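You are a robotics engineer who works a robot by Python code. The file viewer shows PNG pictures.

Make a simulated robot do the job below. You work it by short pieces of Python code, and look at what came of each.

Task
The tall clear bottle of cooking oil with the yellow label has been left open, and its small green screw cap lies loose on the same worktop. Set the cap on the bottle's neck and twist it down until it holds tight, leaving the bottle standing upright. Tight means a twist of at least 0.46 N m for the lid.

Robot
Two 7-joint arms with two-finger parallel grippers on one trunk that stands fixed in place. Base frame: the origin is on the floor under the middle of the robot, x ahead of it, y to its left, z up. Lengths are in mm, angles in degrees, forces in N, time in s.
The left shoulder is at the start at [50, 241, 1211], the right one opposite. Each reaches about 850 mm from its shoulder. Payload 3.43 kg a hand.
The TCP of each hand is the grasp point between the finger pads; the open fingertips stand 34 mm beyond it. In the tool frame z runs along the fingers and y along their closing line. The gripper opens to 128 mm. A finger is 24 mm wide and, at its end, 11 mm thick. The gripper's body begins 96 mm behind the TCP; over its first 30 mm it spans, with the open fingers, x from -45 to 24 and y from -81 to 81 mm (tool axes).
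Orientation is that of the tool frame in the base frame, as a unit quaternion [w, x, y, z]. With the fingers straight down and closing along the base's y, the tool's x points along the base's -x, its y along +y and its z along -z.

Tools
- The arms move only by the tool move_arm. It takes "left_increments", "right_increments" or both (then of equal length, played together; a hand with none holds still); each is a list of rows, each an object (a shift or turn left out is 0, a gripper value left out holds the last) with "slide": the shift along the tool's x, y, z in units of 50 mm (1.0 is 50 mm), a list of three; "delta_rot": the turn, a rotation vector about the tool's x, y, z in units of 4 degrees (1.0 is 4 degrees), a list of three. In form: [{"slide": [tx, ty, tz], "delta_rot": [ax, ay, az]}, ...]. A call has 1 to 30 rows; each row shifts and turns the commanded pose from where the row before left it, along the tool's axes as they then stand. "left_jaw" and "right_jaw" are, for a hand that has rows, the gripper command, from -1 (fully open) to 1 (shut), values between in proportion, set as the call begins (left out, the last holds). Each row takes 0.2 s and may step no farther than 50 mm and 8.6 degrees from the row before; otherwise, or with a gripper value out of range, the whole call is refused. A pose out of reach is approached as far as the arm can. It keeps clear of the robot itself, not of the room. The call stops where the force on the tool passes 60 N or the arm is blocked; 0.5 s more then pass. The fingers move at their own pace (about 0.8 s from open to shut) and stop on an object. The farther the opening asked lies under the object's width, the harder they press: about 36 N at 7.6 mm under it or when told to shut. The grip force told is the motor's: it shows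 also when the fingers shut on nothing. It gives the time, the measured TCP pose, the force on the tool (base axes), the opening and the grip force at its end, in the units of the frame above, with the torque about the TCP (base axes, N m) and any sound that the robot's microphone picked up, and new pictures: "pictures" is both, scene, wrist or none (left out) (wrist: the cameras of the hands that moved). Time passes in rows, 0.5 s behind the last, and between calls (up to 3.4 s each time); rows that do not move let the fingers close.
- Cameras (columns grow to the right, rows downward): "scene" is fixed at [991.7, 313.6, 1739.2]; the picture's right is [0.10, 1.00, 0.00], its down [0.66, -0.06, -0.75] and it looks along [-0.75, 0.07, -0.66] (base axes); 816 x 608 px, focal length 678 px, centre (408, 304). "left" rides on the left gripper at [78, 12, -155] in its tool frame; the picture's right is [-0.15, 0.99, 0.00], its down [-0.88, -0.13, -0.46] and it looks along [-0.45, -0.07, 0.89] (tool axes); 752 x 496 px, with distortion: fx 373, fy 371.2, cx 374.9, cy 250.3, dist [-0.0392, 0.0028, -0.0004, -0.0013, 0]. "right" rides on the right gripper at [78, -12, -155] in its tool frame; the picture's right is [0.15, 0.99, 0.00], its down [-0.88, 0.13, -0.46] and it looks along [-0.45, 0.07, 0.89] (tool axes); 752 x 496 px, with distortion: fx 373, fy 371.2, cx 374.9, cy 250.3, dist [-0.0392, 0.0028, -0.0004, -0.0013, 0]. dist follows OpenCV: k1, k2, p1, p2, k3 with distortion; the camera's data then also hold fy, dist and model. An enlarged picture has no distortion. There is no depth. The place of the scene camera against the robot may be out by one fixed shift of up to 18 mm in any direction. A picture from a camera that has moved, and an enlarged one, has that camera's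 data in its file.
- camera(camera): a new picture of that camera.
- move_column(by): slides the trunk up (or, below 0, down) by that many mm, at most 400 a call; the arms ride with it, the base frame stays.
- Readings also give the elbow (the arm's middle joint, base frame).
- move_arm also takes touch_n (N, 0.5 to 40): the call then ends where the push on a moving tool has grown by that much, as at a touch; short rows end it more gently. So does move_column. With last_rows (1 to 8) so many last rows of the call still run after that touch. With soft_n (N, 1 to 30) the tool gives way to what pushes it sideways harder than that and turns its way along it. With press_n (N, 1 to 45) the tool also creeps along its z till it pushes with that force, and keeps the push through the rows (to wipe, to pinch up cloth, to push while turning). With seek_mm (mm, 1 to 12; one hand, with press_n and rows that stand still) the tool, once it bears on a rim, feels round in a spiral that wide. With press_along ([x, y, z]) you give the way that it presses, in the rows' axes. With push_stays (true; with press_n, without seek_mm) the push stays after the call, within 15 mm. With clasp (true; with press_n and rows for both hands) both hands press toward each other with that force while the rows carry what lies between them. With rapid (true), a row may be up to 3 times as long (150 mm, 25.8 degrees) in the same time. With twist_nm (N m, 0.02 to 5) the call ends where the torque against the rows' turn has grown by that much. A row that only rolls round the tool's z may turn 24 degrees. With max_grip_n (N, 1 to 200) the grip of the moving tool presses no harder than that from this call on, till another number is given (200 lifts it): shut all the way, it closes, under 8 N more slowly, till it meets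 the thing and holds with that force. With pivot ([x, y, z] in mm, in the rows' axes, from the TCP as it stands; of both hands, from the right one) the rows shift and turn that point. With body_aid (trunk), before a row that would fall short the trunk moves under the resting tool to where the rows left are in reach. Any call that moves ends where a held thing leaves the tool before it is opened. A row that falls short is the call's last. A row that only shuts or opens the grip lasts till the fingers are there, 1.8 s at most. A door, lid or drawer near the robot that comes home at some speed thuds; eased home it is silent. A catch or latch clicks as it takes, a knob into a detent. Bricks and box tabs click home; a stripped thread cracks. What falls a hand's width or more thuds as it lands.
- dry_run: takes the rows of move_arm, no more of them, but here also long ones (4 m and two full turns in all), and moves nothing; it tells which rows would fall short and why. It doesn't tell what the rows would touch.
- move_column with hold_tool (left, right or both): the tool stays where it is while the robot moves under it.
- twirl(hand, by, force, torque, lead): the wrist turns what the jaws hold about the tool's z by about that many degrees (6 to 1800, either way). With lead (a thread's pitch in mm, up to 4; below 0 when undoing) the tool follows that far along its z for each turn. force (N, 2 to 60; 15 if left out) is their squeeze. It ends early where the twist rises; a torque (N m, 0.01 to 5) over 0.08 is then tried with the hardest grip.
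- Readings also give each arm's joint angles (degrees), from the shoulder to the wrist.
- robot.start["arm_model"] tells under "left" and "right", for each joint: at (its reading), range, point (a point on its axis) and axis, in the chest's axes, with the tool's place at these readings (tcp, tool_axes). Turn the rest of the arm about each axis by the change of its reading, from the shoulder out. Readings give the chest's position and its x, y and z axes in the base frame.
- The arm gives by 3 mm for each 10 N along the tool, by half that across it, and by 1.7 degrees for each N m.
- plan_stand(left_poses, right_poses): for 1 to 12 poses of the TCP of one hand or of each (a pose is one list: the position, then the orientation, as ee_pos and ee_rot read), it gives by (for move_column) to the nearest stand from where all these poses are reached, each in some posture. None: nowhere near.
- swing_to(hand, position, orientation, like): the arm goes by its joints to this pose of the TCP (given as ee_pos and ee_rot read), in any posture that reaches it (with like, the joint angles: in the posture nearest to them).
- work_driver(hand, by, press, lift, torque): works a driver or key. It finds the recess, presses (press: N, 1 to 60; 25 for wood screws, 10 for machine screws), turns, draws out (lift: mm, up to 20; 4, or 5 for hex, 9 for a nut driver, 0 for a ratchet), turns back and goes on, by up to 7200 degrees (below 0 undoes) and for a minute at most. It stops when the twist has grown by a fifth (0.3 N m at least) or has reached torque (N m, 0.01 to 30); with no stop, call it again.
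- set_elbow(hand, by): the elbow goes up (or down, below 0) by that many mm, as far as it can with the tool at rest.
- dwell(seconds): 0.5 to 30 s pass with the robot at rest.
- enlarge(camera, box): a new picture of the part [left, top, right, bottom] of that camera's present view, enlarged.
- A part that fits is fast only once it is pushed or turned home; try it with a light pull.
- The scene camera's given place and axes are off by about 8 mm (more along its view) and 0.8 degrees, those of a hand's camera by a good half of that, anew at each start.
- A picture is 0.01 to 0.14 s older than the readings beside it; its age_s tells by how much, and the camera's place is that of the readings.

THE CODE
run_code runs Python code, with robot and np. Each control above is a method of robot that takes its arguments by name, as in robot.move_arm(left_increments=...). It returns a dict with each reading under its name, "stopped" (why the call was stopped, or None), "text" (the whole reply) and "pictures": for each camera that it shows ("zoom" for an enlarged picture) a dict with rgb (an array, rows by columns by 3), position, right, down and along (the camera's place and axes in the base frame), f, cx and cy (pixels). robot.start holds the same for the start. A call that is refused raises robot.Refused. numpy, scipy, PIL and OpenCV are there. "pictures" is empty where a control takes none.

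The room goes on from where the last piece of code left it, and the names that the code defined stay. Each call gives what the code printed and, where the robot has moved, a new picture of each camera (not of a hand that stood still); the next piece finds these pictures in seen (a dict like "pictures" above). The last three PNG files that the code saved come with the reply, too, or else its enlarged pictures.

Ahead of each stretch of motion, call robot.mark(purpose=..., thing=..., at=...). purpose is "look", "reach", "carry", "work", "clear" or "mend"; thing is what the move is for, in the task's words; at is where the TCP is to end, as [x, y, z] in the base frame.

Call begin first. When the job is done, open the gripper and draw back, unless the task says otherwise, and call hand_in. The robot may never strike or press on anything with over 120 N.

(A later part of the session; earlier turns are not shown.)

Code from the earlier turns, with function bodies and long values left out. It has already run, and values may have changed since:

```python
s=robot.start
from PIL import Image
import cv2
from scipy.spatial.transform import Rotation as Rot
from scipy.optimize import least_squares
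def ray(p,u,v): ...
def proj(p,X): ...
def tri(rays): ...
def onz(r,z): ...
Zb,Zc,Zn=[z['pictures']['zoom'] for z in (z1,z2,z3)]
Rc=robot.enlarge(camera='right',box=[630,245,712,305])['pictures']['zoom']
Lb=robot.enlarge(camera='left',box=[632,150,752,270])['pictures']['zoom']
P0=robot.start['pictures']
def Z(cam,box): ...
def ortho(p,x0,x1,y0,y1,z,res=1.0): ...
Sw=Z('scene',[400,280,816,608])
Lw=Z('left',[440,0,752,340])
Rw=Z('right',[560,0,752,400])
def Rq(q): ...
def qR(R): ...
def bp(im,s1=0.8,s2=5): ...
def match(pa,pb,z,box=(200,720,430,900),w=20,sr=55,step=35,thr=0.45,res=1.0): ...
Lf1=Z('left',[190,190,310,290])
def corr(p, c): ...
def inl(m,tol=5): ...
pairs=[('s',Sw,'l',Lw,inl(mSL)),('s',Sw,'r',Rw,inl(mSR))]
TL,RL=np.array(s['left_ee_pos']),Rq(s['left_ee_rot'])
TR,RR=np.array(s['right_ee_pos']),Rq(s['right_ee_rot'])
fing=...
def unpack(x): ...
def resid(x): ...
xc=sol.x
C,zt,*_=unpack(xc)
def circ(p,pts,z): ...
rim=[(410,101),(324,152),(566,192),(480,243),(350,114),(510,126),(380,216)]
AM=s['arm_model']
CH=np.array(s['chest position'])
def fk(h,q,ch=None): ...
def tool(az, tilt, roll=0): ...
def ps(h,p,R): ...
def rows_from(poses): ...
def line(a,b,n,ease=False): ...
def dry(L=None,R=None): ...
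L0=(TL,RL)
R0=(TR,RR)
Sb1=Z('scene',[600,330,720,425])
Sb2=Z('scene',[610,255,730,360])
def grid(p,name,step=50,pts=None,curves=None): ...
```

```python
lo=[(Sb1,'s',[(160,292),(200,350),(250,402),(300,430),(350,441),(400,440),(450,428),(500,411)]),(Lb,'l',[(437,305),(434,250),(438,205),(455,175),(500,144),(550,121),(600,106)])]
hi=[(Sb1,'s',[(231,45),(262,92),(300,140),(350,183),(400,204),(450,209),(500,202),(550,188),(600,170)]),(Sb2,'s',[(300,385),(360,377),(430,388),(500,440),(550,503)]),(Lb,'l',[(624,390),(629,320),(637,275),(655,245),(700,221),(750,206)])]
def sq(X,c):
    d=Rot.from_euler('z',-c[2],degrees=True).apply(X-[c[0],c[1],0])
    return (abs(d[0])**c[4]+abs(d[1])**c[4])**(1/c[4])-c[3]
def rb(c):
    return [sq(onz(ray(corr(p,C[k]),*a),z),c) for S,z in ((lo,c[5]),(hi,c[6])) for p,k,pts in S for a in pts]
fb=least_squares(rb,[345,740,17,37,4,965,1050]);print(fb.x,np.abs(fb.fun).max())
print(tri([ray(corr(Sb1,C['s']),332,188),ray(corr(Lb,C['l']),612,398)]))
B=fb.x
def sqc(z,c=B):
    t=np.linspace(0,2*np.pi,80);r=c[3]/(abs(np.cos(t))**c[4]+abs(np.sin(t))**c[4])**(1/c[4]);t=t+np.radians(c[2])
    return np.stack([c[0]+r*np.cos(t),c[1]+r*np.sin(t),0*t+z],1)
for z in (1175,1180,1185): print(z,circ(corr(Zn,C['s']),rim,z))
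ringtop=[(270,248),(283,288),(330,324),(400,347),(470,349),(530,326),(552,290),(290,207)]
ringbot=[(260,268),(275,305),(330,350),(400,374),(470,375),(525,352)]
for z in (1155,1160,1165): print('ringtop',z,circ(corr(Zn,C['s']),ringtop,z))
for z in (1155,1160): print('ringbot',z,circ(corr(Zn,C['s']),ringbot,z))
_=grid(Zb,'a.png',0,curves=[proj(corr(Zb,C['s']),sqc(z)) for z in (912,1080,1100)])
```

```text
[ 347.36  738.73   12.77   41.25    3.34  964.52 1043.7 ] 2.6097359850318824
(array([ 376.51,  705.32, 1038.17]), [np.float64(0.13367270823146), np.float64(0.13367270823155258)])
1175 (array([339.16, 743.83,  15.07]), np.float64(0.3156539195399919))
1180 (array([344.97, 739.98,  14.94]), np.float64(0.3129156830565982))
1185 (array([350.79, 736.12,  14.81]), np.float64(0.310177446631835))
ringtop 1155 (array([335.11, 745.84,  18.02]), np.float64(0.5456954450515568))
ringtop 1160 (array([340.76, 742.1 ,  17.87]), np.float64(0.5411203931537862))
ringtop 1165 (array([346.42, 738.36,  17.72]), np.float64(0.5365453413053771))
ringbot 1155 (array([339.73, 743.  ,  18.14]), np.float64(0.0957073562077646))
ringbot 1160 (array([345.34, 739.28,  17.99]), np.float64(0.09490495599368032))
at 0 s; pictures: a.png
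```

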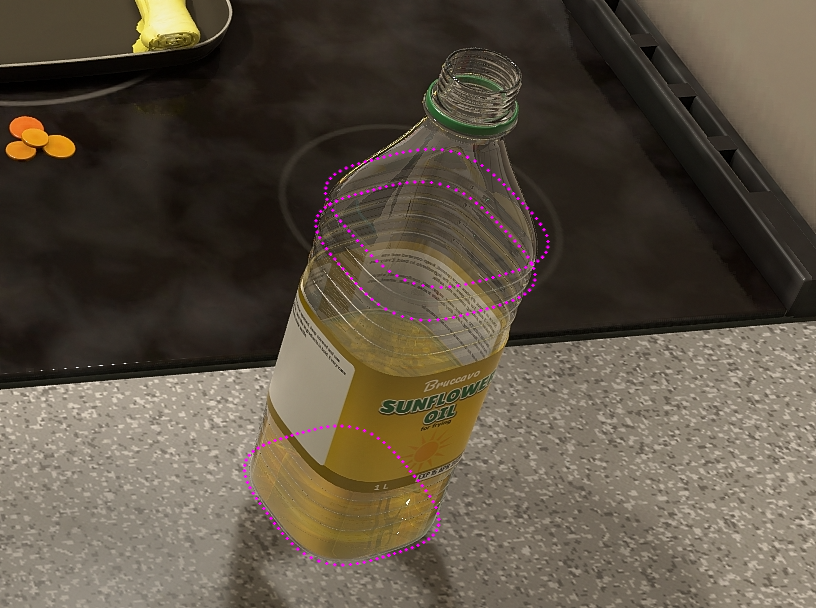

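```python
def sq(X,c):
    d=Rot.from_euler('z',-c[2],degrees=True).apply(X-[c[0],c[1],0])
    return ((abs(d[0]/c[3])**c[4]+abs(d[1]/c[7])**c[4])**(1/c[4])-1)*40
fb=least_squares(rb,[345,740,17,37,4,965,1050,37]);print(fb.x,np.abs(fb.fun).max());B=fb.x
def sqc(z,c=None):
    c=B if c is None else c
    t=np.linspace(0,2*np.pi,80);r=1/(abs(np.cos(t)/c[3])**c[4]+abs(np.sin(t)/c[7])**c[4])**(1/c[4]);t=t+np.radians(c[2])
    return np.stack([c[0]+r*np.cos(t),c[1]+r*np.sin(t),0*t+z],1)
_=grid(Zb,'a.png',0,curves=[proj(corr(Zb,C['s']),sqc(z)) for z in (916,1080,1100)])
for az in (103,283):
  for t in (6,8,10):
    R=tool(az,t);print('neck',az,t,dry(line(L0,(np.array([346,739,1195])-34*R.apply([0,0,1]),R),15)))
```

```text
[ 347.11  739.46   12.95   40.78    3.29  963.93 1043.15   41.82] 2.50656982459029
neck 103 6 every row is in reach
neck 103 8 every row is in reach
neck 103 10 every row is in reach
neck 283 6 left hand would fall short: row 4, 5, 6, 7, 8, 9, 10, 11, 12, 13, 14, 15 (row 4: joint 6, 7 at its end (1 is at the shoulder); short by 6.0 mm and 1.0 degrees; no clear posture reaches the last pose from here; it does with the tool turned by [29.0, 7.0, 0.0] degrees about the base axes; with body_aid the robot looks for a place from which the rows are in reach)
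neck 283 8 left hand would fall short: row 4, 5, 6, 7, 8, 9, 10, 11, 12, 13, 14, 15 (row 4: joint 6, 7 at its end (1 is at the shoulder); short by 6.0 mm and 1.0 degrees; no clear posture reaches the last pose from here; it does with the tool turned by [25.0, -16.0, 3.0] degrees about the base axes; with body_aid the robot looks for a place from which the rows are in reach)
neck 283 10 left hand would fall short: row 4, 5, 6, 7, 8, 9, 10, 11, 12, 13, 14, 15 (row 4: joint 6, 7 at its end (1 is at the shoulder); short by 5.0 mm and 1.0 degrees; no clear posture reaches the last pose from here; it does with the tool turned by [25.0, -16.0, 4.0] degrees about the base axes; with body_aid the robot looks for a place from which the rows are in reach)
at 0 s; pictures: scene, a.png
```

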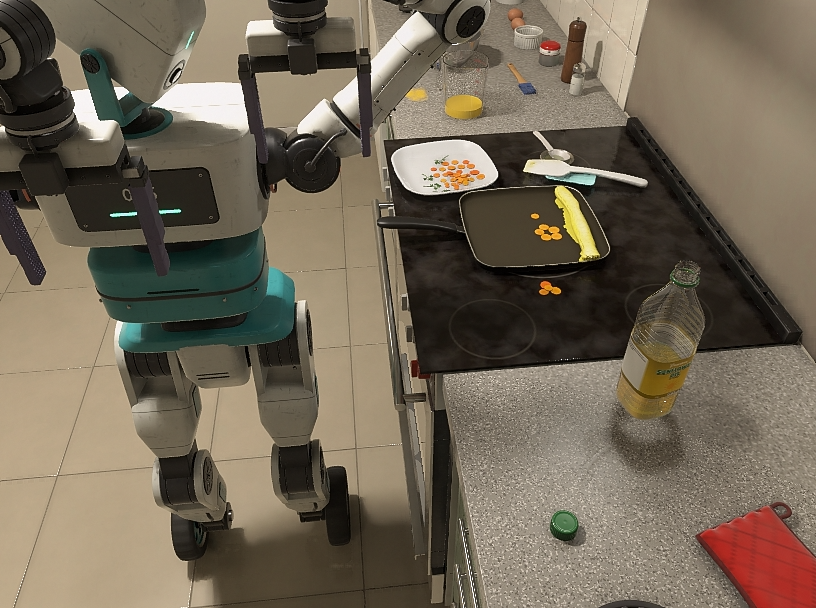

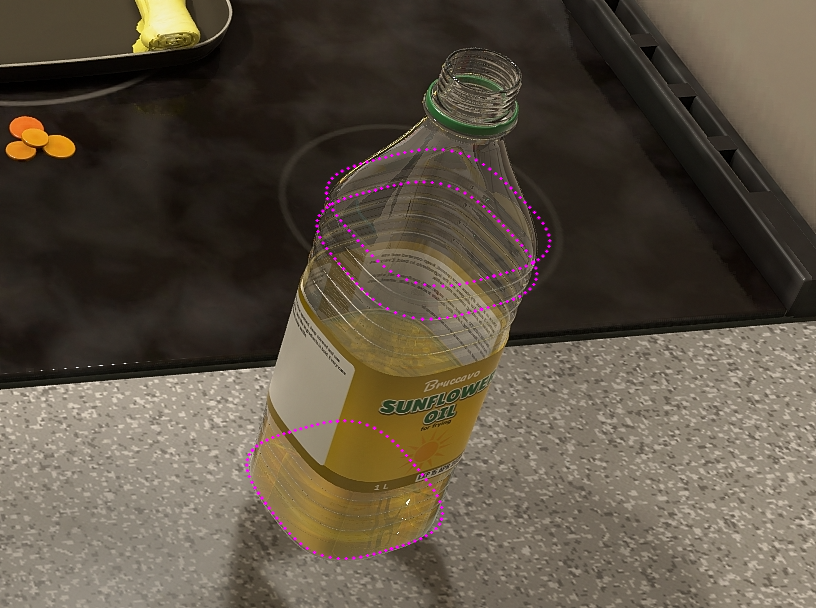

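```python
hi=[hi[0],hi[2]]
fb=least_squares(lambda c:rb(c)+[c[3]-c[7]],[345,740,17,37,4,965,1050,37]);print(fb.x,np.abs(fb.fun).max());B=fb.x
last=s
def pose(h,r=None):
    r=r or last
    return np.array(r[h+'_ee_pos'],float),Rq(r[h+'_ee_rot'])
def jaw(g): return float(1-2*g/128)
def show(r,hs=('left','right')):
    print('t',r['time_s'],'stopped',r['stopped'],'chest',r['chest position'])
    for h in hs:
        p,R=pose(h,r)
        print(h,p,'z',R.apply([0,0,1]).round(4).tolist(),'x',R.apply([1,0,0]).round(3).tolist(),'F',r[h+'_contact_force'],'M',r[h+'_ft_torque'],'gap',r[h+'_finger_gap'],r[h+'_grip_force'],'q',r[h+'_joint angles'],'el',r[h+'_elbow'])
    for k,v in r.items():
        if not k.startswith(('left_','right_','chest','trunk')) and k not in('text','pictures','time_s','stopped'): print(k,v)
def mv(L=None,R=None,quiet=False,**kw):
    global last
    if L: kw['left_increments']=rows_from(L)
    if R: kw['right_increments']=rows_from(R)
    last=robot.move_arm(**kw)
    if not quiet: show(last)
    return last
def tip(p,R): return (np.array(p,float)-34*R.apply([0,0,1]),R)
Rn=tool(90,12)
goal=tip([346,736,1200],Rn)
path=line(L0,goal,16,True)
d=dry(path);print(d)
if 'every row' in d:
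    robot.mark(purpose='reach',thing='bottle of cooking oil',at=[346,732,1200])
    r=mv(path,left_jaw=jaw(62));print(r['text'])
```

```text
[ 340.11  704.66   15.39  342.7  1962.53 1440.59 1459.69  342.71] 0.7624063159489003
every row is in reach
t 3.7 stopped None chest [-1.7, -0.2, 1211.6]
left [ 345.8  728.9 1232.2] z [0.0033, 0.2081, -0.9781] x [-0.004, -0.978, -0.208] F [-0.6, -0.5, -0.2] M [0.01, -0.01, 0.04] gap 62.6 0.0 q [-18.5, 127.4, -0.6, 40.6, -59.7, 95.4, -130.3] el [130.0, 485.5, 1384.2]
right [ 372.1    7.  1294.2] z [0.0, 0.002, -1.0] x [-1.0, 0.0, 0.0] F [0.8, -0.1, -0.1] M [0.0, 0.0, 0.0] gap 128.2 0.0 q [129.0, 6.0, -81.3, 71.7, 125.3, -111.6, 75.8] el [291.4, -252.2, 1406.9]
left joints allow a turn about the tool's z of [40.0, -320.0]
time_s: 3.7
left_ee_pos: [345.8, 728.9, 1232.2]
left_ee_rot: [0.075, -0.702, 0.705, 0.073]
left_contact_force: [-0.6, -0.5, -0.2]
left_ft_torque: [0.01, -0.01, 0.04]
left_finger_gap: 62.6
left_grip_force: 0.0
left_joint angles: [-18.5, 127.4, -0.6, 40.6, -59.7, 95.4, -130.3]
left_elbow: [130.0, 485.5, 1384.2]
right_ee_pos: [372.1, 7.0, 1294.2]
right_ee_rot: [0.0, 0.0, 1.0, 0.001]
right_contact_force: [0.8, -0.1, -0.1]
right_ft_torque: [0.0, 0.0, 0.0]
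right_finger_gap: 128.2
right_grip_force: 0.0
right_joint angles: [129.0, 6.0, -81.3, 71.7, 125.3, -111.6, 75.8]
right_elbow: [291.4, -252.2, 1406.9]
left joints allow a turn about the tool's z of: [40.0, -320.0]
trunk travel left (down, up): [-382.0, 19.0]
chest position: [-1.7, -0.2, 1211.6]
chest axes: [[1.0, 0.0, 0.0001], [0.0, 1.0, 0.0001], [-0.0001, -0.0001, 1.0]]
at 4 s; pictures: scene, left
```

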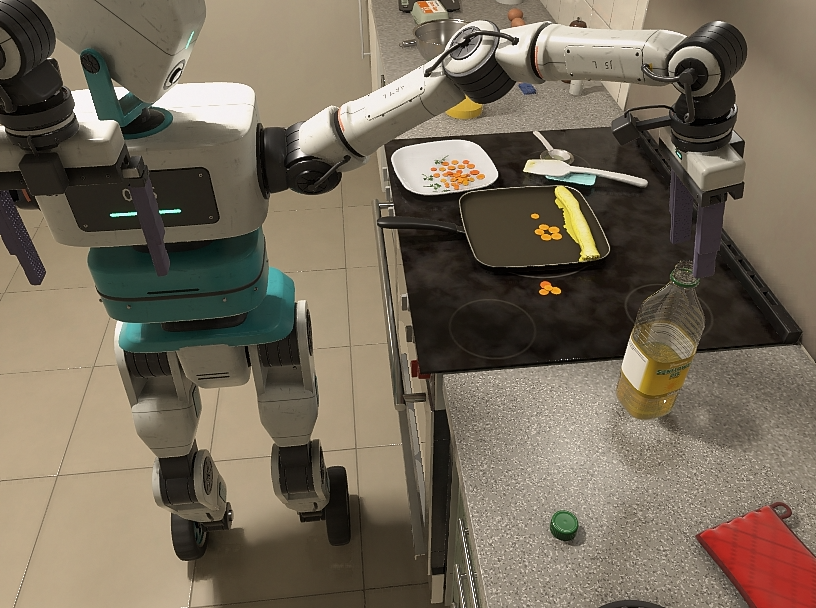

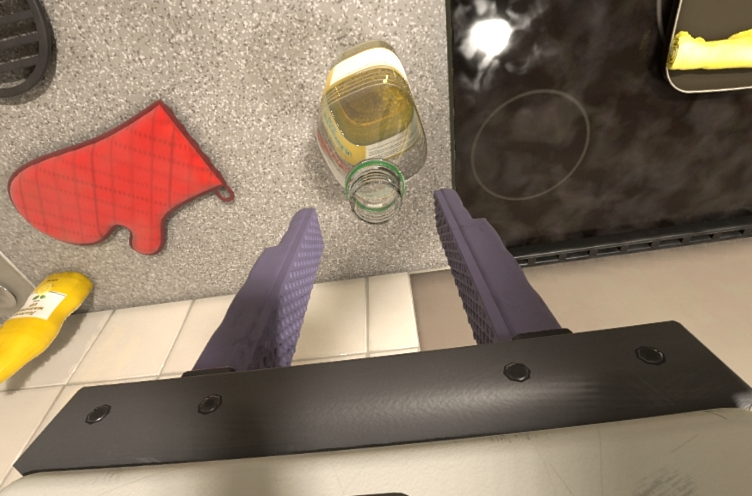

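```python
st1=last
Ln1=Z('left',[290,140,462,254]);Lb1=Z('left',[260,30,490,190]);Lw1=Z('left',[100,0,480,280]);Sn1=Z('scene',[645,215,745,300])
_=grid(Ln1,'a.png');_=grid(Sn1,'b.png');_=grid(Lb1,'c.png')
```

```text
at 4 s; pictures: a.png, b.png, c.png
```

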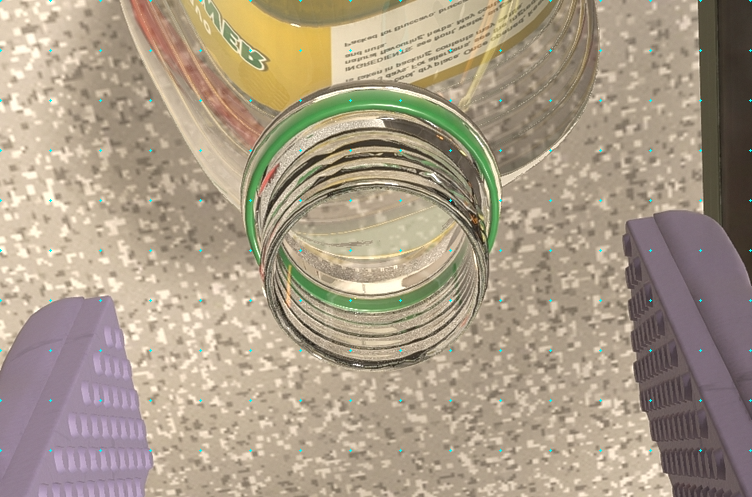

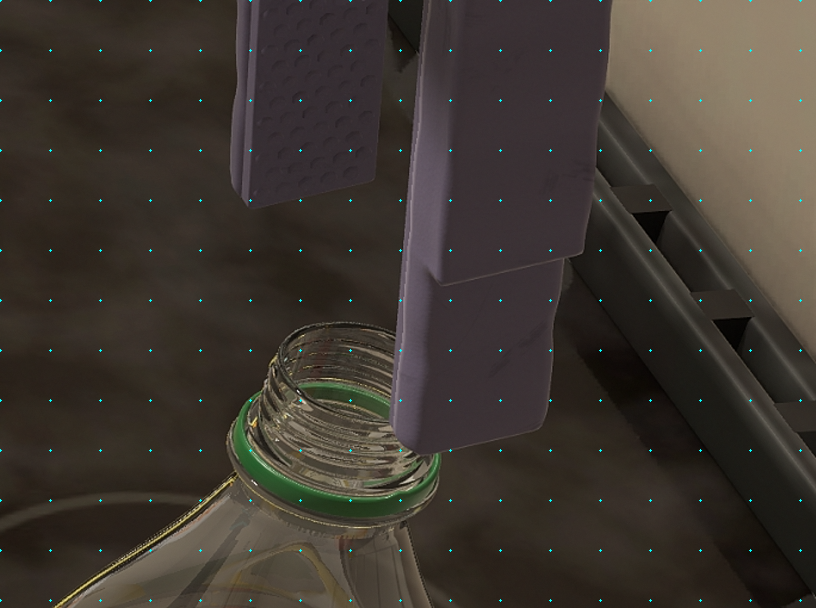

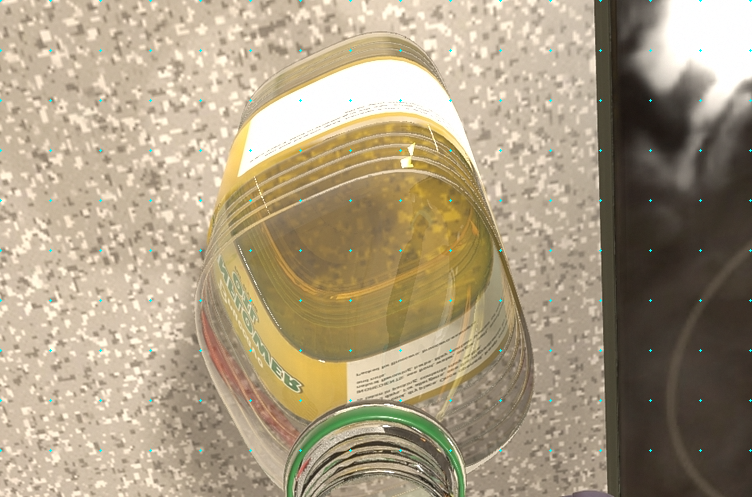

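```python
T1,R1=pose('left',st1)
fing+=[('l',Ln1,T1,R1,1,-1,31.3,112,296,.3),('l',Ln1,T1,R1,-1,-1,31.3,153,465,.4),('l',Ln1,T1,R1,1,1,31.3,626,221,.3),('l',Ln1,T1,R1,-1,1,31.3,637,390,.5),
('s',Sn1,T1,R1,1,1,31.3,251,207,.6),('s',Sn1,T1,R1,-1,1,31.3,376,181,.6)]
m1=inl(match(corr(Sw,C['s']),corr(Lw1,C['l']),zt,sr=15));print(len(m1),np.mean([a[3] for a in m1],0))
pairs.append(('s',Sw,'l',Lw1,m1))
sol=least_squares(resid,xc,loss='soft_l1');xc=sol.x;C,zt,*_=unpack(xc);print(unpack(xc),sol.cost);print(resid(xc)[-30:])
rimL=[(375,182),(320,195),(278,232),(265,275),(285,328),(330,359),(380,367),(440,350),(478,308),(484,265),(462,216),(425,191)]
def circN(views,x0,free_r=True):
    def f(c): return [np.linalg.norm(onz(ray(p,*a),c[2])[:2]-c[:2])-c[3] for p,pts in views for a in pts]
    r=least_squares(f,x0);return r.x,np.abs(r.fun).max()
N0,e=circN([(corr(Zn,C['s']),rim),(corr(Ln1,C['l']),rimL)],[346,739,1181,15]);print('rim',N0,e)
print('ringbot',circN([(corr(Zn,C['s']),ringbot),(corr(Ln1,C['l']),[(372,87),(300,107),(256,158),(246,200),(440,104),(485,152),(498,200)])],[346,739,1160,18]))
cap,e=tri([ray(corr(Zc,C['s']),410,272),ray(corr(Rc,C['r']),401,279)]);print(cap,e)
hi=hi[:2]+[(Lb1,'l',[(300,138),(350,121),(400,119),(450,140),(220,280),(240,345),(270,395)])]
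fb=least_squares(lambda c:rb(c)+[c[3]-c[7],(c[6]-1043)/3],[345,740,17,39,4,965,1043,39]);print(fb.x,np.abs(fb.fun).max(),fb.fun)
```

```text
38 [0.15 0.9  0.  ]
({'s': array([-14.78,   4.19, -20.48,  -0.61,   0.03,   0.71]), 'l': array([ 0.13,  0.4 , -0.29, -0.19, -0.43,  0.25]), 'r': array([-3.  ,  4.24, -1.83, -0.31, -0.01,  0.27])}, np.float64(908.2785360063779), np.float64(11.326101924769185), np.float64(34.25176885600549), np.float64(0.9773067340122816)) 43.319922984499925
[ 0.08  0.15 -0.33  0.19 -0.93  0.1  -1.05  0.33 -1.03 -0.1   0.13  4.39 -0.05  1.29 -3.47  4.07 -3.35  1.    0.65 -2.85 -0.07 -4.81  2.15 -3.54
  2.23 -2.31 -2.13 -0.54 -3.68 -1.24]
rim [ 346.71  738.21 1181.42   14.84] 0.39785045625677995
ringbot (array([ 346.63,  737.87, 1161.21,   18.08]), np.float64(0.2829959271905871))
[550.76 550.15 926.27] [np.float64(0.0006087637115825518), np.float64(0.0006087637114513413)]
[ 347.17  738.54   12.47   40.41    3.13  963.67 1042.84   41.18] 2.4588044081904847 [ 1.63  1.64  0.67 -0.34 -0.33  0.56  0.79  0.52 -0.99 -1.41 -0.61 -0.53 -1.23  0.24  0.15 -0.19 -0.52 -0.06 -0.19 -0.23 -0.07  0.06 -0.11 -0.35
 -0.9  -1.3   0.83  2.46  0.44 -1.4   1.36  0.65 -0.62 -0.28 -1.91  0.38  0.43 -0.77 -0.05]
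at 4 s; pictures: none, as the robot has not moved
```

```python
def camrel(p,T,R):
    M=np.stack([p['right'],p['down'],p['along']],1)
    return R.inv().apply(p['position']-T),R.inv()*Rot.from_matrix(M)
for p,T,R in ((Lf1,TL,RL),(Ln1,T1,R1),(seen['left'],T1,R1),(Rc,TR,RR)):
    a,b=camrel(p,T,R);print(a,b.as_rotvec(degrees=True))
r=robot.camera(camera='left');print(r['text'],list(r.keys()))
```

```text
[  78.7   12.6 -155.3] [-19.97 -23.26  96.44]
[  76.28   10.8  -154.48] [-20.09 -23.15  96.46]
[  76.28   10.8  -154.48] [-20.09 -23.15  96.46]
[  78.4    -8.89 -155.22] [-22.24 -19.44  79.91]
taken ['stopped', 'text', 'taken', 'pictures']
at 4 s; pictures: none, as the robot has not moved
```

```python
nL=np.array([78,12,-155.]);nR=np.array([78,-12,-155.])
QL=camrel(Lf1,TL,RL)[1];QR=camrel(Rc,TR,RR)[1]
def toolcam(p,h='left'):
    M=Rot.from_matrix(np.stack([p['right'],p['down'],p['along']],1))
    R=M*(QL if h=='left' else QR).inv()
    return p['position']-R.apply(nL if h=='left' else nR),R
fing0=list(fing);pairs0=list(pairs)
# hypothesis A: camera place is true
def rep(f):
    T=f[2]
    t=toolcam(Lf1) if T is TL else toolcam(Ln1) if T is T1 else toolcam(Rc,'right')
    return f[:2]+t+f[4:]
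fing=[rep(f) for f in fing0];fingA=fing
solA=least_squares(resid,xc,loss='soft_l1');print(unpack(solA.x),solA.cost);print(resid(solA.x)[-30:])
# hypothesis B: reading is true
def recam(p,T,R,n):
    q=dict(p);q['position']=T+R.apply(n);return q
fing=[(f[0],recam(f[1],f[2],f[3],nL) if f[0]=='l' else f[1])+f[2:] for f in fing0]
pairs=[pairs0[0][:3]+(recam(Lw,TL,RL,nL),pairs0[0][4]),pairs0[1][:3]+(recam(Rw,TR,RR,nR),pairs0[1][4]),pairs0[2][:3]+(recam(Lw1,T1,R1,nL),pairs0[2][4])]
solB=least_squares(resid,xc,loss='soft_l1');print(unpack(solB.x),solB.cost);print(resid(solB.x)[-30:])
fingB,pairsB=fing,pairs
print(fk('left',st1['left_joint angles'])[0],T1,toolcam(Ln1)[0])
```

```text
({'s': array([-12.74,   2.99, -19.45,  -0.66,  -0.04,   0.73]), 'l': array([-0.13,  0.79,  0.45, -0.14, -0.35,  0.23]), 'r': array([-1.73,  3.6 , -1.18, -0.35,  0.  ,  0.26])}, np.float64(908.3720133855478), np.float64(11.71997325683407), np.float64(34.03428256795238), np.float64(0.8739465910805848)) 14.426366842696293
[-0.46 -0.25 -0.94 -0.3   0.83  0.19  0.94 -0.11  0.56 -0.07 -0.17  0.33  0.49  0.18 -0.67 -0.19 -0.61 -0.23 -0.61  0.21 -0.65 -0.81 -0.01 -0.1
  1.03  1.16  0.04  0.24 -0.09 -0.81]
({'s': array([-12.42,   3.78, -19.28,  -0.63,  -0.15,   0.64]), 'l': array([-0.47,  0.51,  0.44, -0.2 , -0.33,  0.11]), 'r': array([ 0.04,  4.99, -1.11, -0.34,  0.06,  0.14])}, np.float64(908.9023406920073), np.float64(11.73149759213729), np.float64(34.192439428817394), np.float64(0.8385294528739093)) 14.424497495114394
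[ 0.71  0.05  0.17  0.16 -0.92 -0.02 -0.73 -0.32 -1.36 -0.06  1.14 -0.21  1.69 -0.34  0.28  0.24  0.18  0.21 -0.98  0.1  -1.04 -0.86 -0.67  0.17
  0.52  1.31 -0.37  0.28 -0.42 -0.72]
[ 343.88  728.88 1232.82] [ 345.8  728.9 1232.2] [ 346.61  730.72 1232.04]
at 4 s; pictures: none, as the robot has not moved
```

```python
fing,pairs=fingA,pairs0;xc=solA.x;C,zt,*_=unpack(xc)
N0,e=circN([(corr(Zn,C['s']),rim),(corr(Ln1,C['l']),rimL)],[346,739,1181,15]);print('rim',N0,e)
Tc,Rc1=toolcam(Ln1)
gN=tip([N0[0],N0[1]+1.2,N0[2]-12.8],Rn)
print(gN[0]-Tc)
# test of the later carry and the right hand's way
H=np.array([410,260.])
gH=(gN[0]+np.r_[H-N0[:2],20],Rn)
print(dry(line((Tc,Rn),gN,2)+line(gN,(gN[0]+[0,-8,25],Rn),2)[1:]+line((gN[0]+[0,-8,25],Rn),gH,20)[1:]))
for roll in (0,180):
    g=([410,260,1088],tool(103,90,roll));print(roll,np.degrees((RR.inv()*g[1]).magnitude()),g[1].apply([1,0,0]),dry(R=line(R0,g,20)))
robot.mark(purpose='reach',thing='bottle of cooking oil',at=[float(a) for a in gN[0]])
mv(line((Tc,Rn),gN,4,True),quiet=True)
r=mv([gN,gN],left_jaw=1,max_grip_n=32)
_=Z('scene',[600,215,760,430])
```

```text
rim [ 346.71  738.45 1181.62   14.79] 0.3641266449549452
[  0.1    1.85 -29.97]
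every row is in reach
0 127.69810950390072 [ 0.  0. -1.] every row is in reach
180 112.74002033805843 [-0. -0.  1.] every row is in reach
t 6.3 stopped None chest [-1.6, -0.1, 1211.6]
left [ 346.6  729.3 1204.2] z [0.0033, 0.2108, -0.9775] x [-0.004, -0.978, -0.211] F [0.0, 0.3, 0.1] M [0.0, 0.01, -0.02] gap 29.2 30.4 q [-15.3, 124.9, -2.9, 47.2, -61.6, 91.5, -126.9] el [112.6, 496.1, 1375.9]
right [ 372.3    7.1 1294.1] z [0.0, 0.002, -1.0] x [-1.0, 0.0, 0.0] F [0.8, 0.6, 0.4] M [-0.03, -0.01, 0.04] gap 128.2 0.0 q [129.0, 5.9, -81.3, 71.7, 125.3, -111.7, 75.8] el [291.4, -252.2, 1406.9]
left joints allow a turn about the tool's z of [40.0, -320.0]
at 6 s; pictures: scene, left, 083_zoom.png
```

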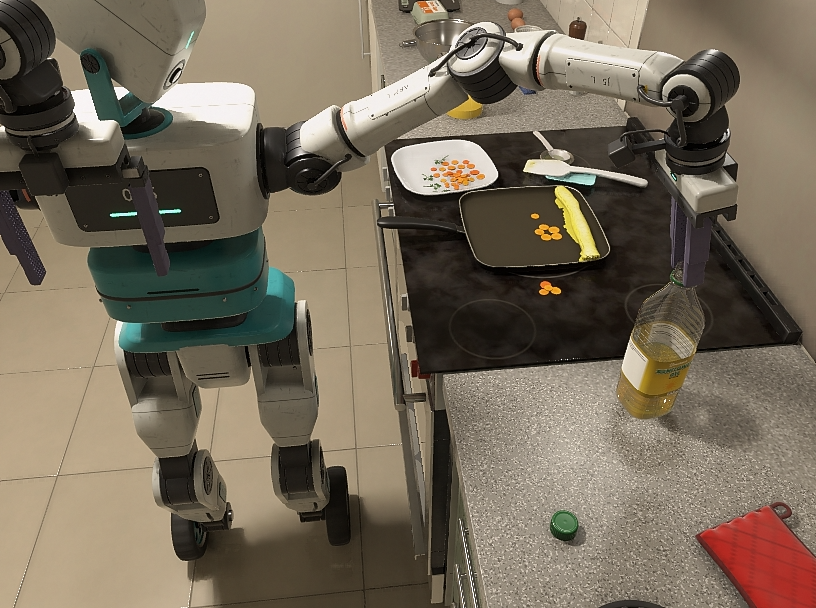

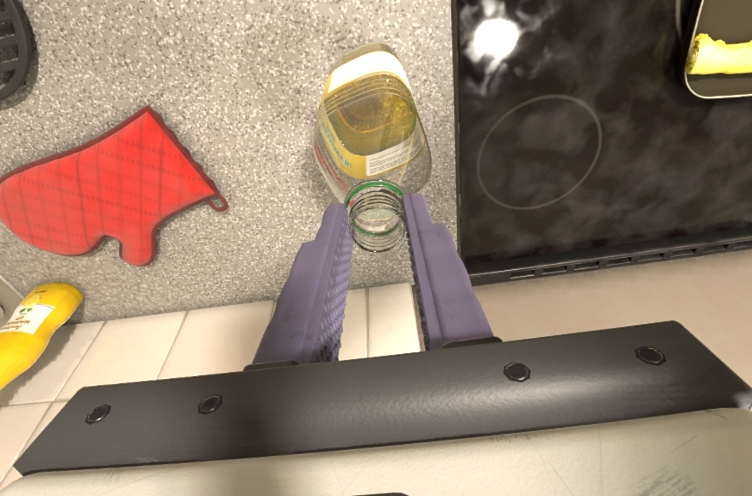

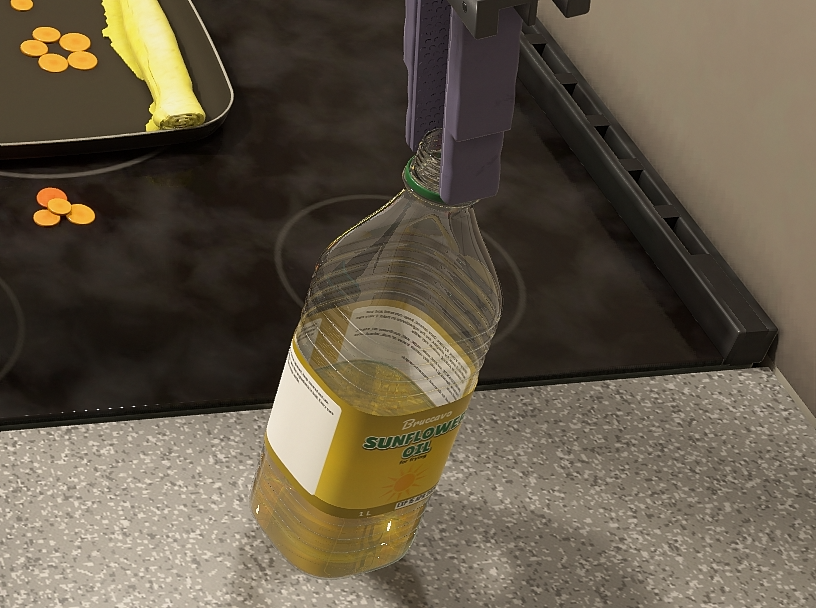

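```python
st2=last
Ln2=Z('left',[290,160,462,274]);Lb2=Z('left',[260,30,490,190]);Sn2=Z('scene',[645,225,745,310])
print(toolcam(Ln2)[0],gN[0])
gU=(gN[0]+[0,-8,25],Rn)
robot.mark(purpose='carry',thing='bottle of cooking oil',at=[float(a) for a in gH[0]])
r=mv([gN,(gN[0]+[0,0,4],Rn),(gN[0]+[0,-1,12],Rn),(gN[0]+[0,-4,20],Rn),gU])
Ln3=Z('left',[290,160,462,274]);Lb3=Z('left',[260,30,490,190])
Image.fromarray(np.vstack([np.hstack([Ln2['rgb'],Ln3['rgb']]),np.hstack([Lb2['rgb'],Lb3['rgb']])])).save('a.png')
_=grid(Sn2,'b.png')
print(toolcam(Ln3)[0],gU[0])
```

```text
[ 346.55  731.32 1204.48] [ 346.71  732.58 1202.07]
t 7.5 stopped None chest [-1.5, 0.3, 1211.6]
left [ 346.3  722.8 1227.4] z [0.0033, 0.2081, -0.9781] x [-0.004, -0.978, -0.208] F [0.1, -0.5, -4.8] M [-0.02, 0.0, 0.02] gap 29.2 30.1 q [-15.6, 127.2, -1.8, 45.0, -60.5, 94.5, -127.7] el [120.4, 489.8, 1385.9]
right [ 372.3    7.6 1294.1] z [0.0, 0.002, -1.0] x [-1.0, 0.0, 0.0] F [0.2, -0.5, -0.3] M [0.02, 0.01, 0.02] gap 128.2 0.0 q [129.0, 5.9, -81.3, 71.7, 125.3, -111.7, 75.8] el [291.4, -252.2, 1406.9]
left joints allow a turn about the tool's z of [40.0, -320.0]
[ 345.52  724.02 1228.31] [ 346.71  724.58 1227.07]
at 7 s; pictures: scene, left, a.png, b.png
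```

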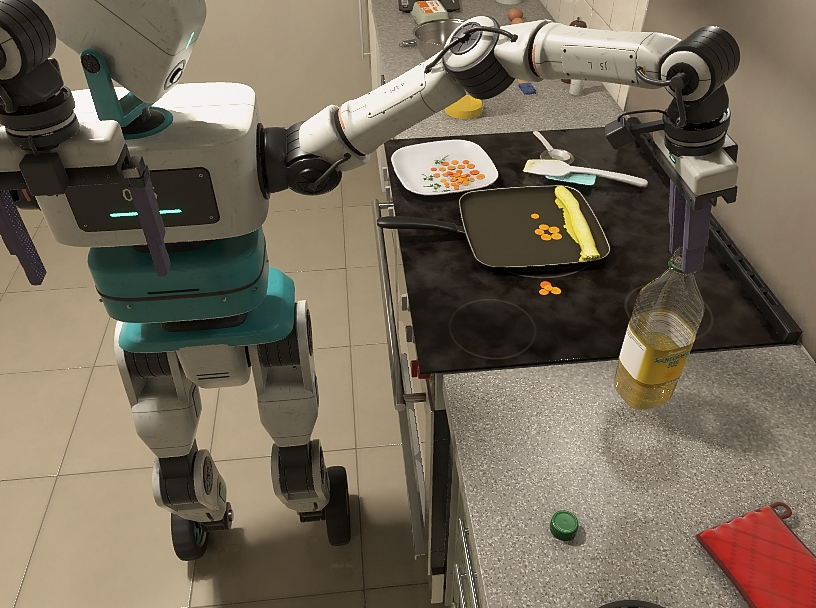

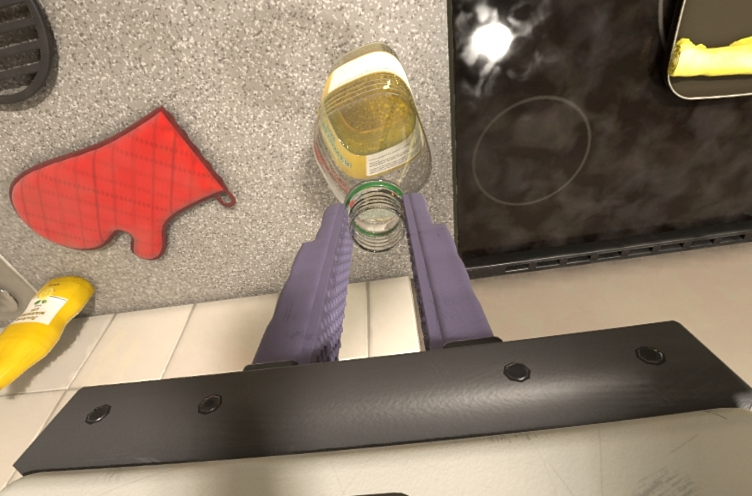

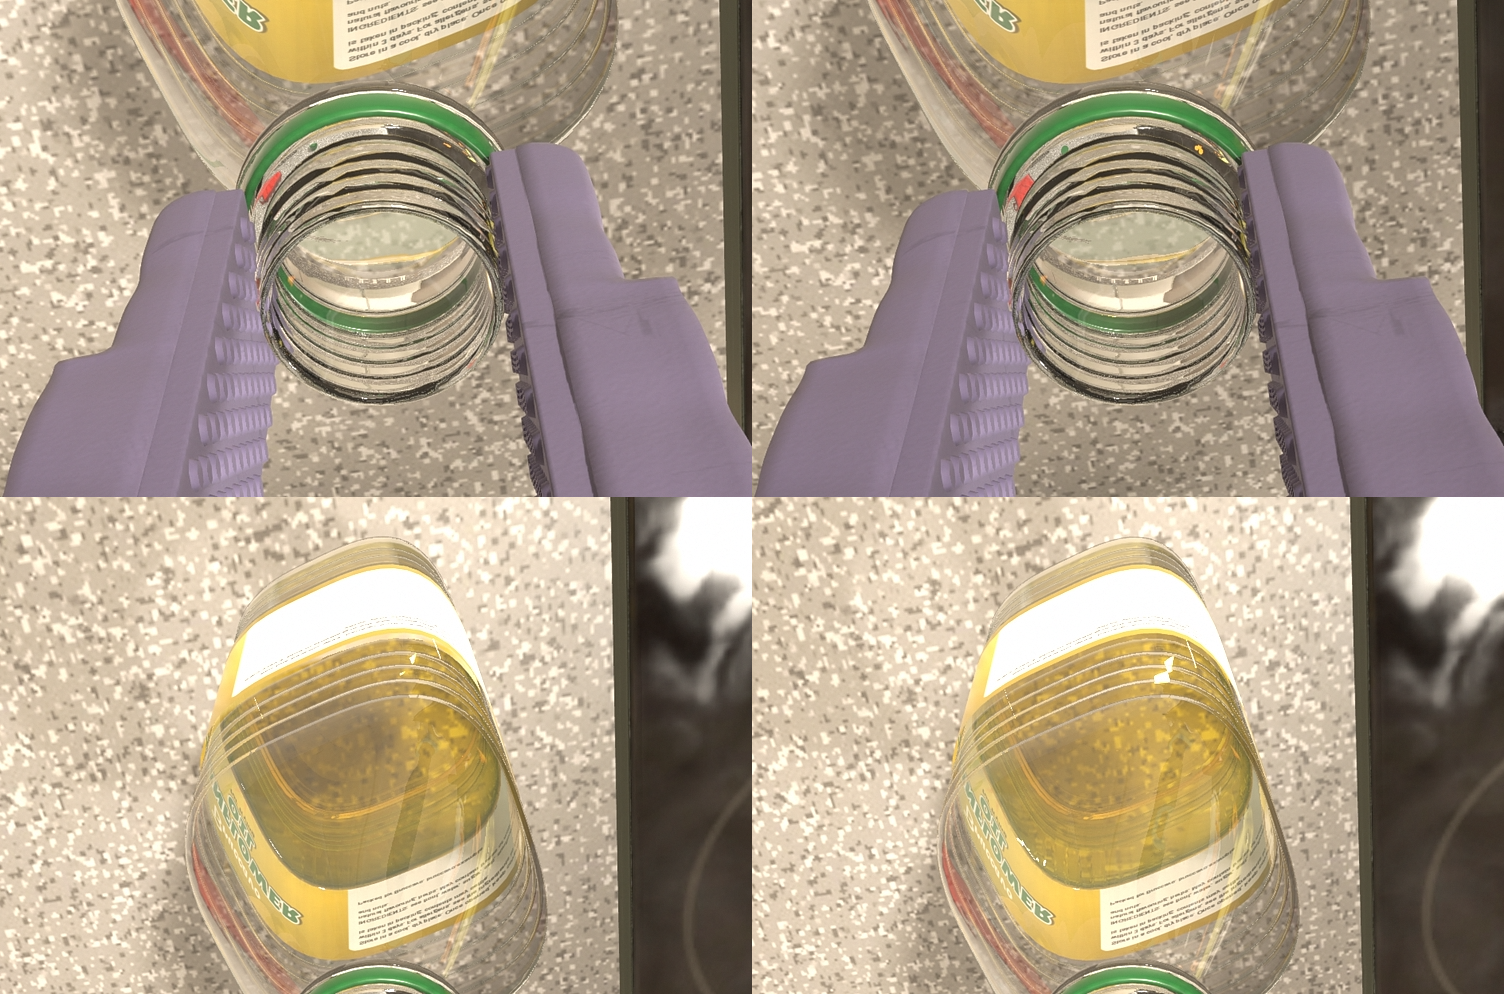

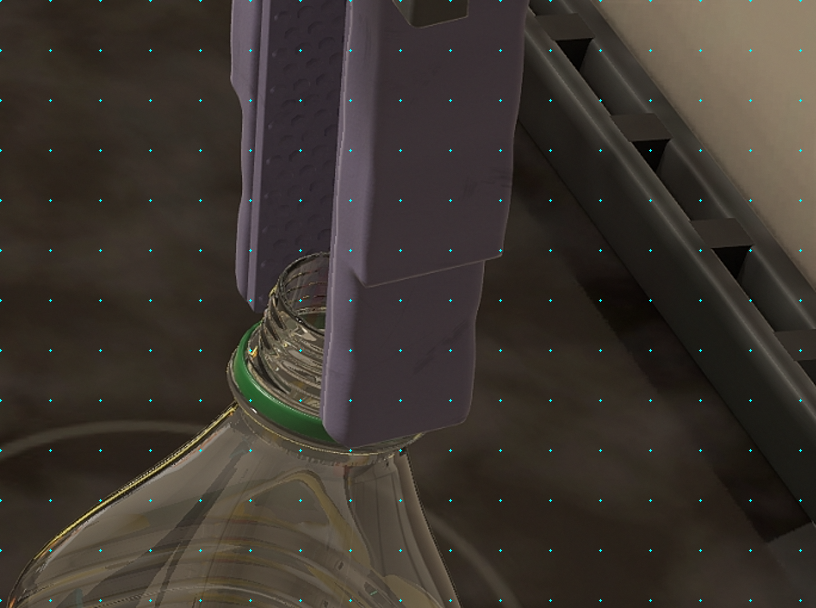

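```python
gR=(np.array([410,260,1085.]),tool(103,90,180))
pR=line(R0,gR,18,True)+[gR]*8
def line2(a,b,n):
    t=np.linspace(0,1,n+1);t=3*t**2-2*t**3
    w=(a[1].inv()*b[1]).as_rotvec()
    return [(np.array(a[0],float)+(np.array(b[0],float)-a[0])*k,a[1]*Rot.from_rotvec(w*k)) for k in t]
pL=line2(gU,gH,26)
d=dry(pL,pR);print(d)
if 'every row' in d:
    robot.mark(purpose='carry',thing='bottle of cooking oil',at=[float(a) for a in gH[0]])
    r=mv(pL,pR)
    Lb4=Z('left',[260,30,490,190]);Ln4=Z('left',[290,160,462,274])
    u,v=proj(corr(P0['scene'],C['s']),[410,260,1090])[0]
    S4=Z('scene',[u-140,v-105,u+140,v+105])
    Image.fromarray(np.vstack([np.hstack([Ln2['rgb'],Ln4['rgb']]),np.hstack([Lb2['rgb'],Lb4['rgb']])])).save('a.png');_=grid(S4,'b.png')
```

```text
every row is in reach
t 13.0 stopped None chest [-1.3, 0.1, 1211.7]
left [ 408.   251.8 1223.4] z [0.0018, 0.2039, -0.979] x [-0.004, -0.979, -0.204] F [0.5, 0.5, -4.5] M [-0.02, -0.02, -0.02] gap 29.2 30.9 q [-27.9, 145.3, 50.7, 96.9, -51.4, 98.5, -46.4] el [185.7, 405.5, 1437.6]
right [ 411.5  259.9 1083.9] z [-0.2275, 0.9738, 0.0009] x [-0.001, -0.001, 1.0] F [-0.2, -0.3, 0.4] M [-0.01, 0.01, -0.02] gap 128.2 0.0 q [60.3, 2.1, -71.6, 74.1, 138.5, -38.4, 100.2] el [322.3, -234.6, 1062.3]
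left joints allow a turn about the tool's z of [130.0, -220.0]
right joints allow a turn about the tool's z of [80.0, -280.0]
at 13 s; pictures: scene, right, left, a.png, b.png
```

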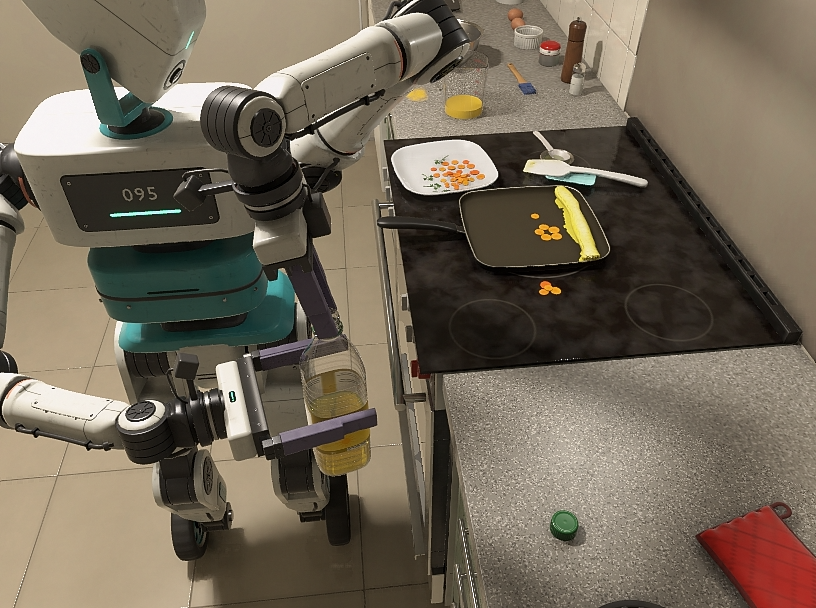

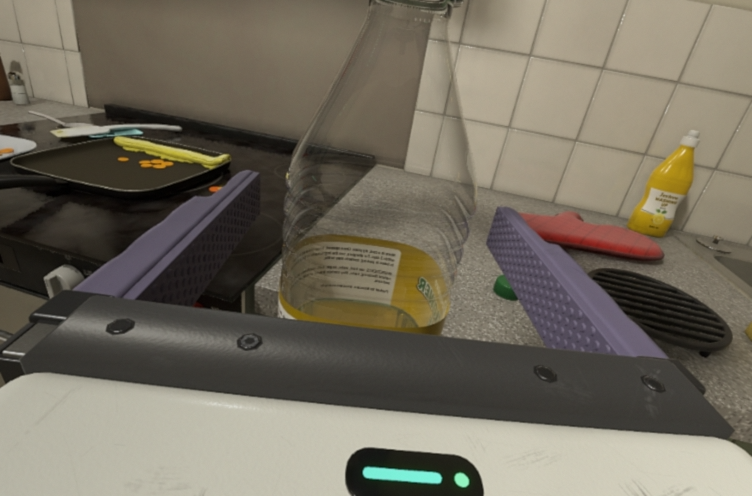

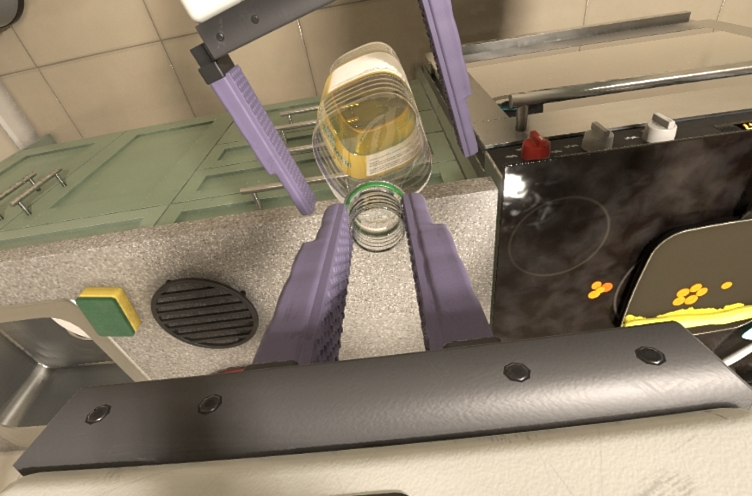

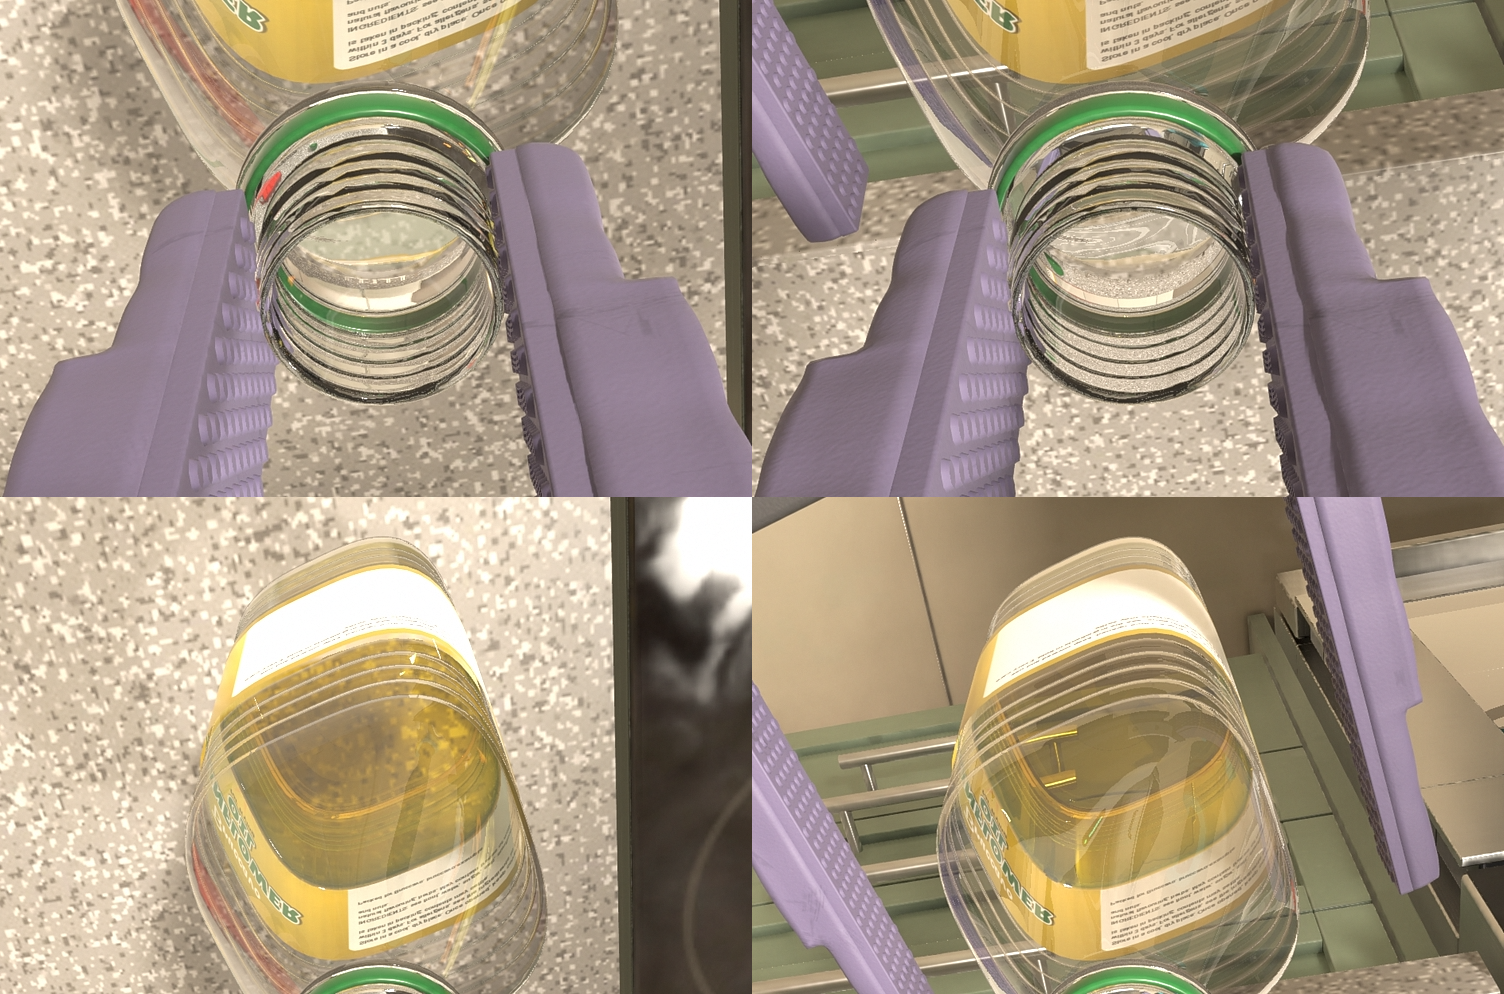

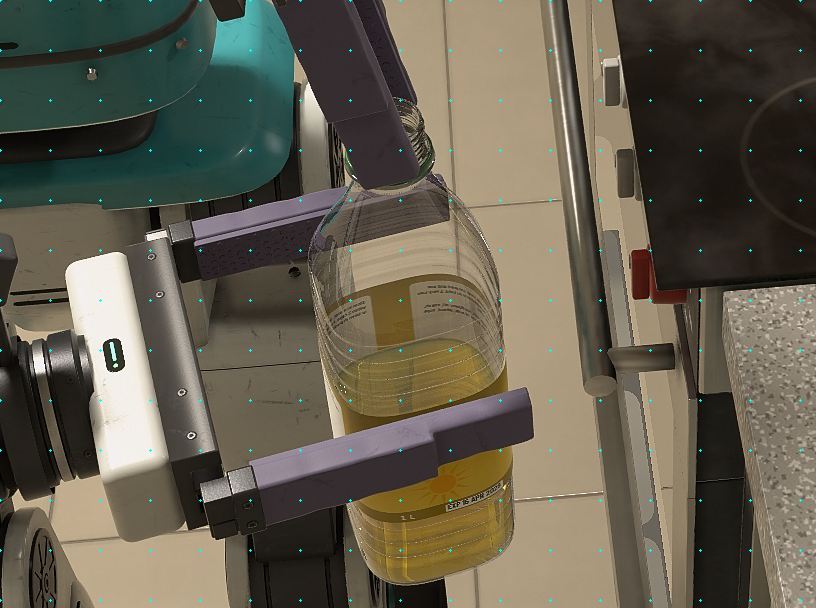

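```python
st4=last
Rb4=Z('right',[220,130,540,342]);_=grid(Rb4,'a.png')
Lg4=Z('left',[170,0,520,231])
print(toolcam(Lb4)[0],toolcam(Rb4,'right')[0])
q=corr(Lg4,C['l'])
Image.fromarray(np.hstack([ortho(q,310,510,150,330,z,0.3) for z in (1096,1062)])).save('b.png')
```

```text
[ 409.32  253.9  1222.73] [ 410.69  260.59 1084.5 ]
at 13 s; pictures: a.png, b.png
```

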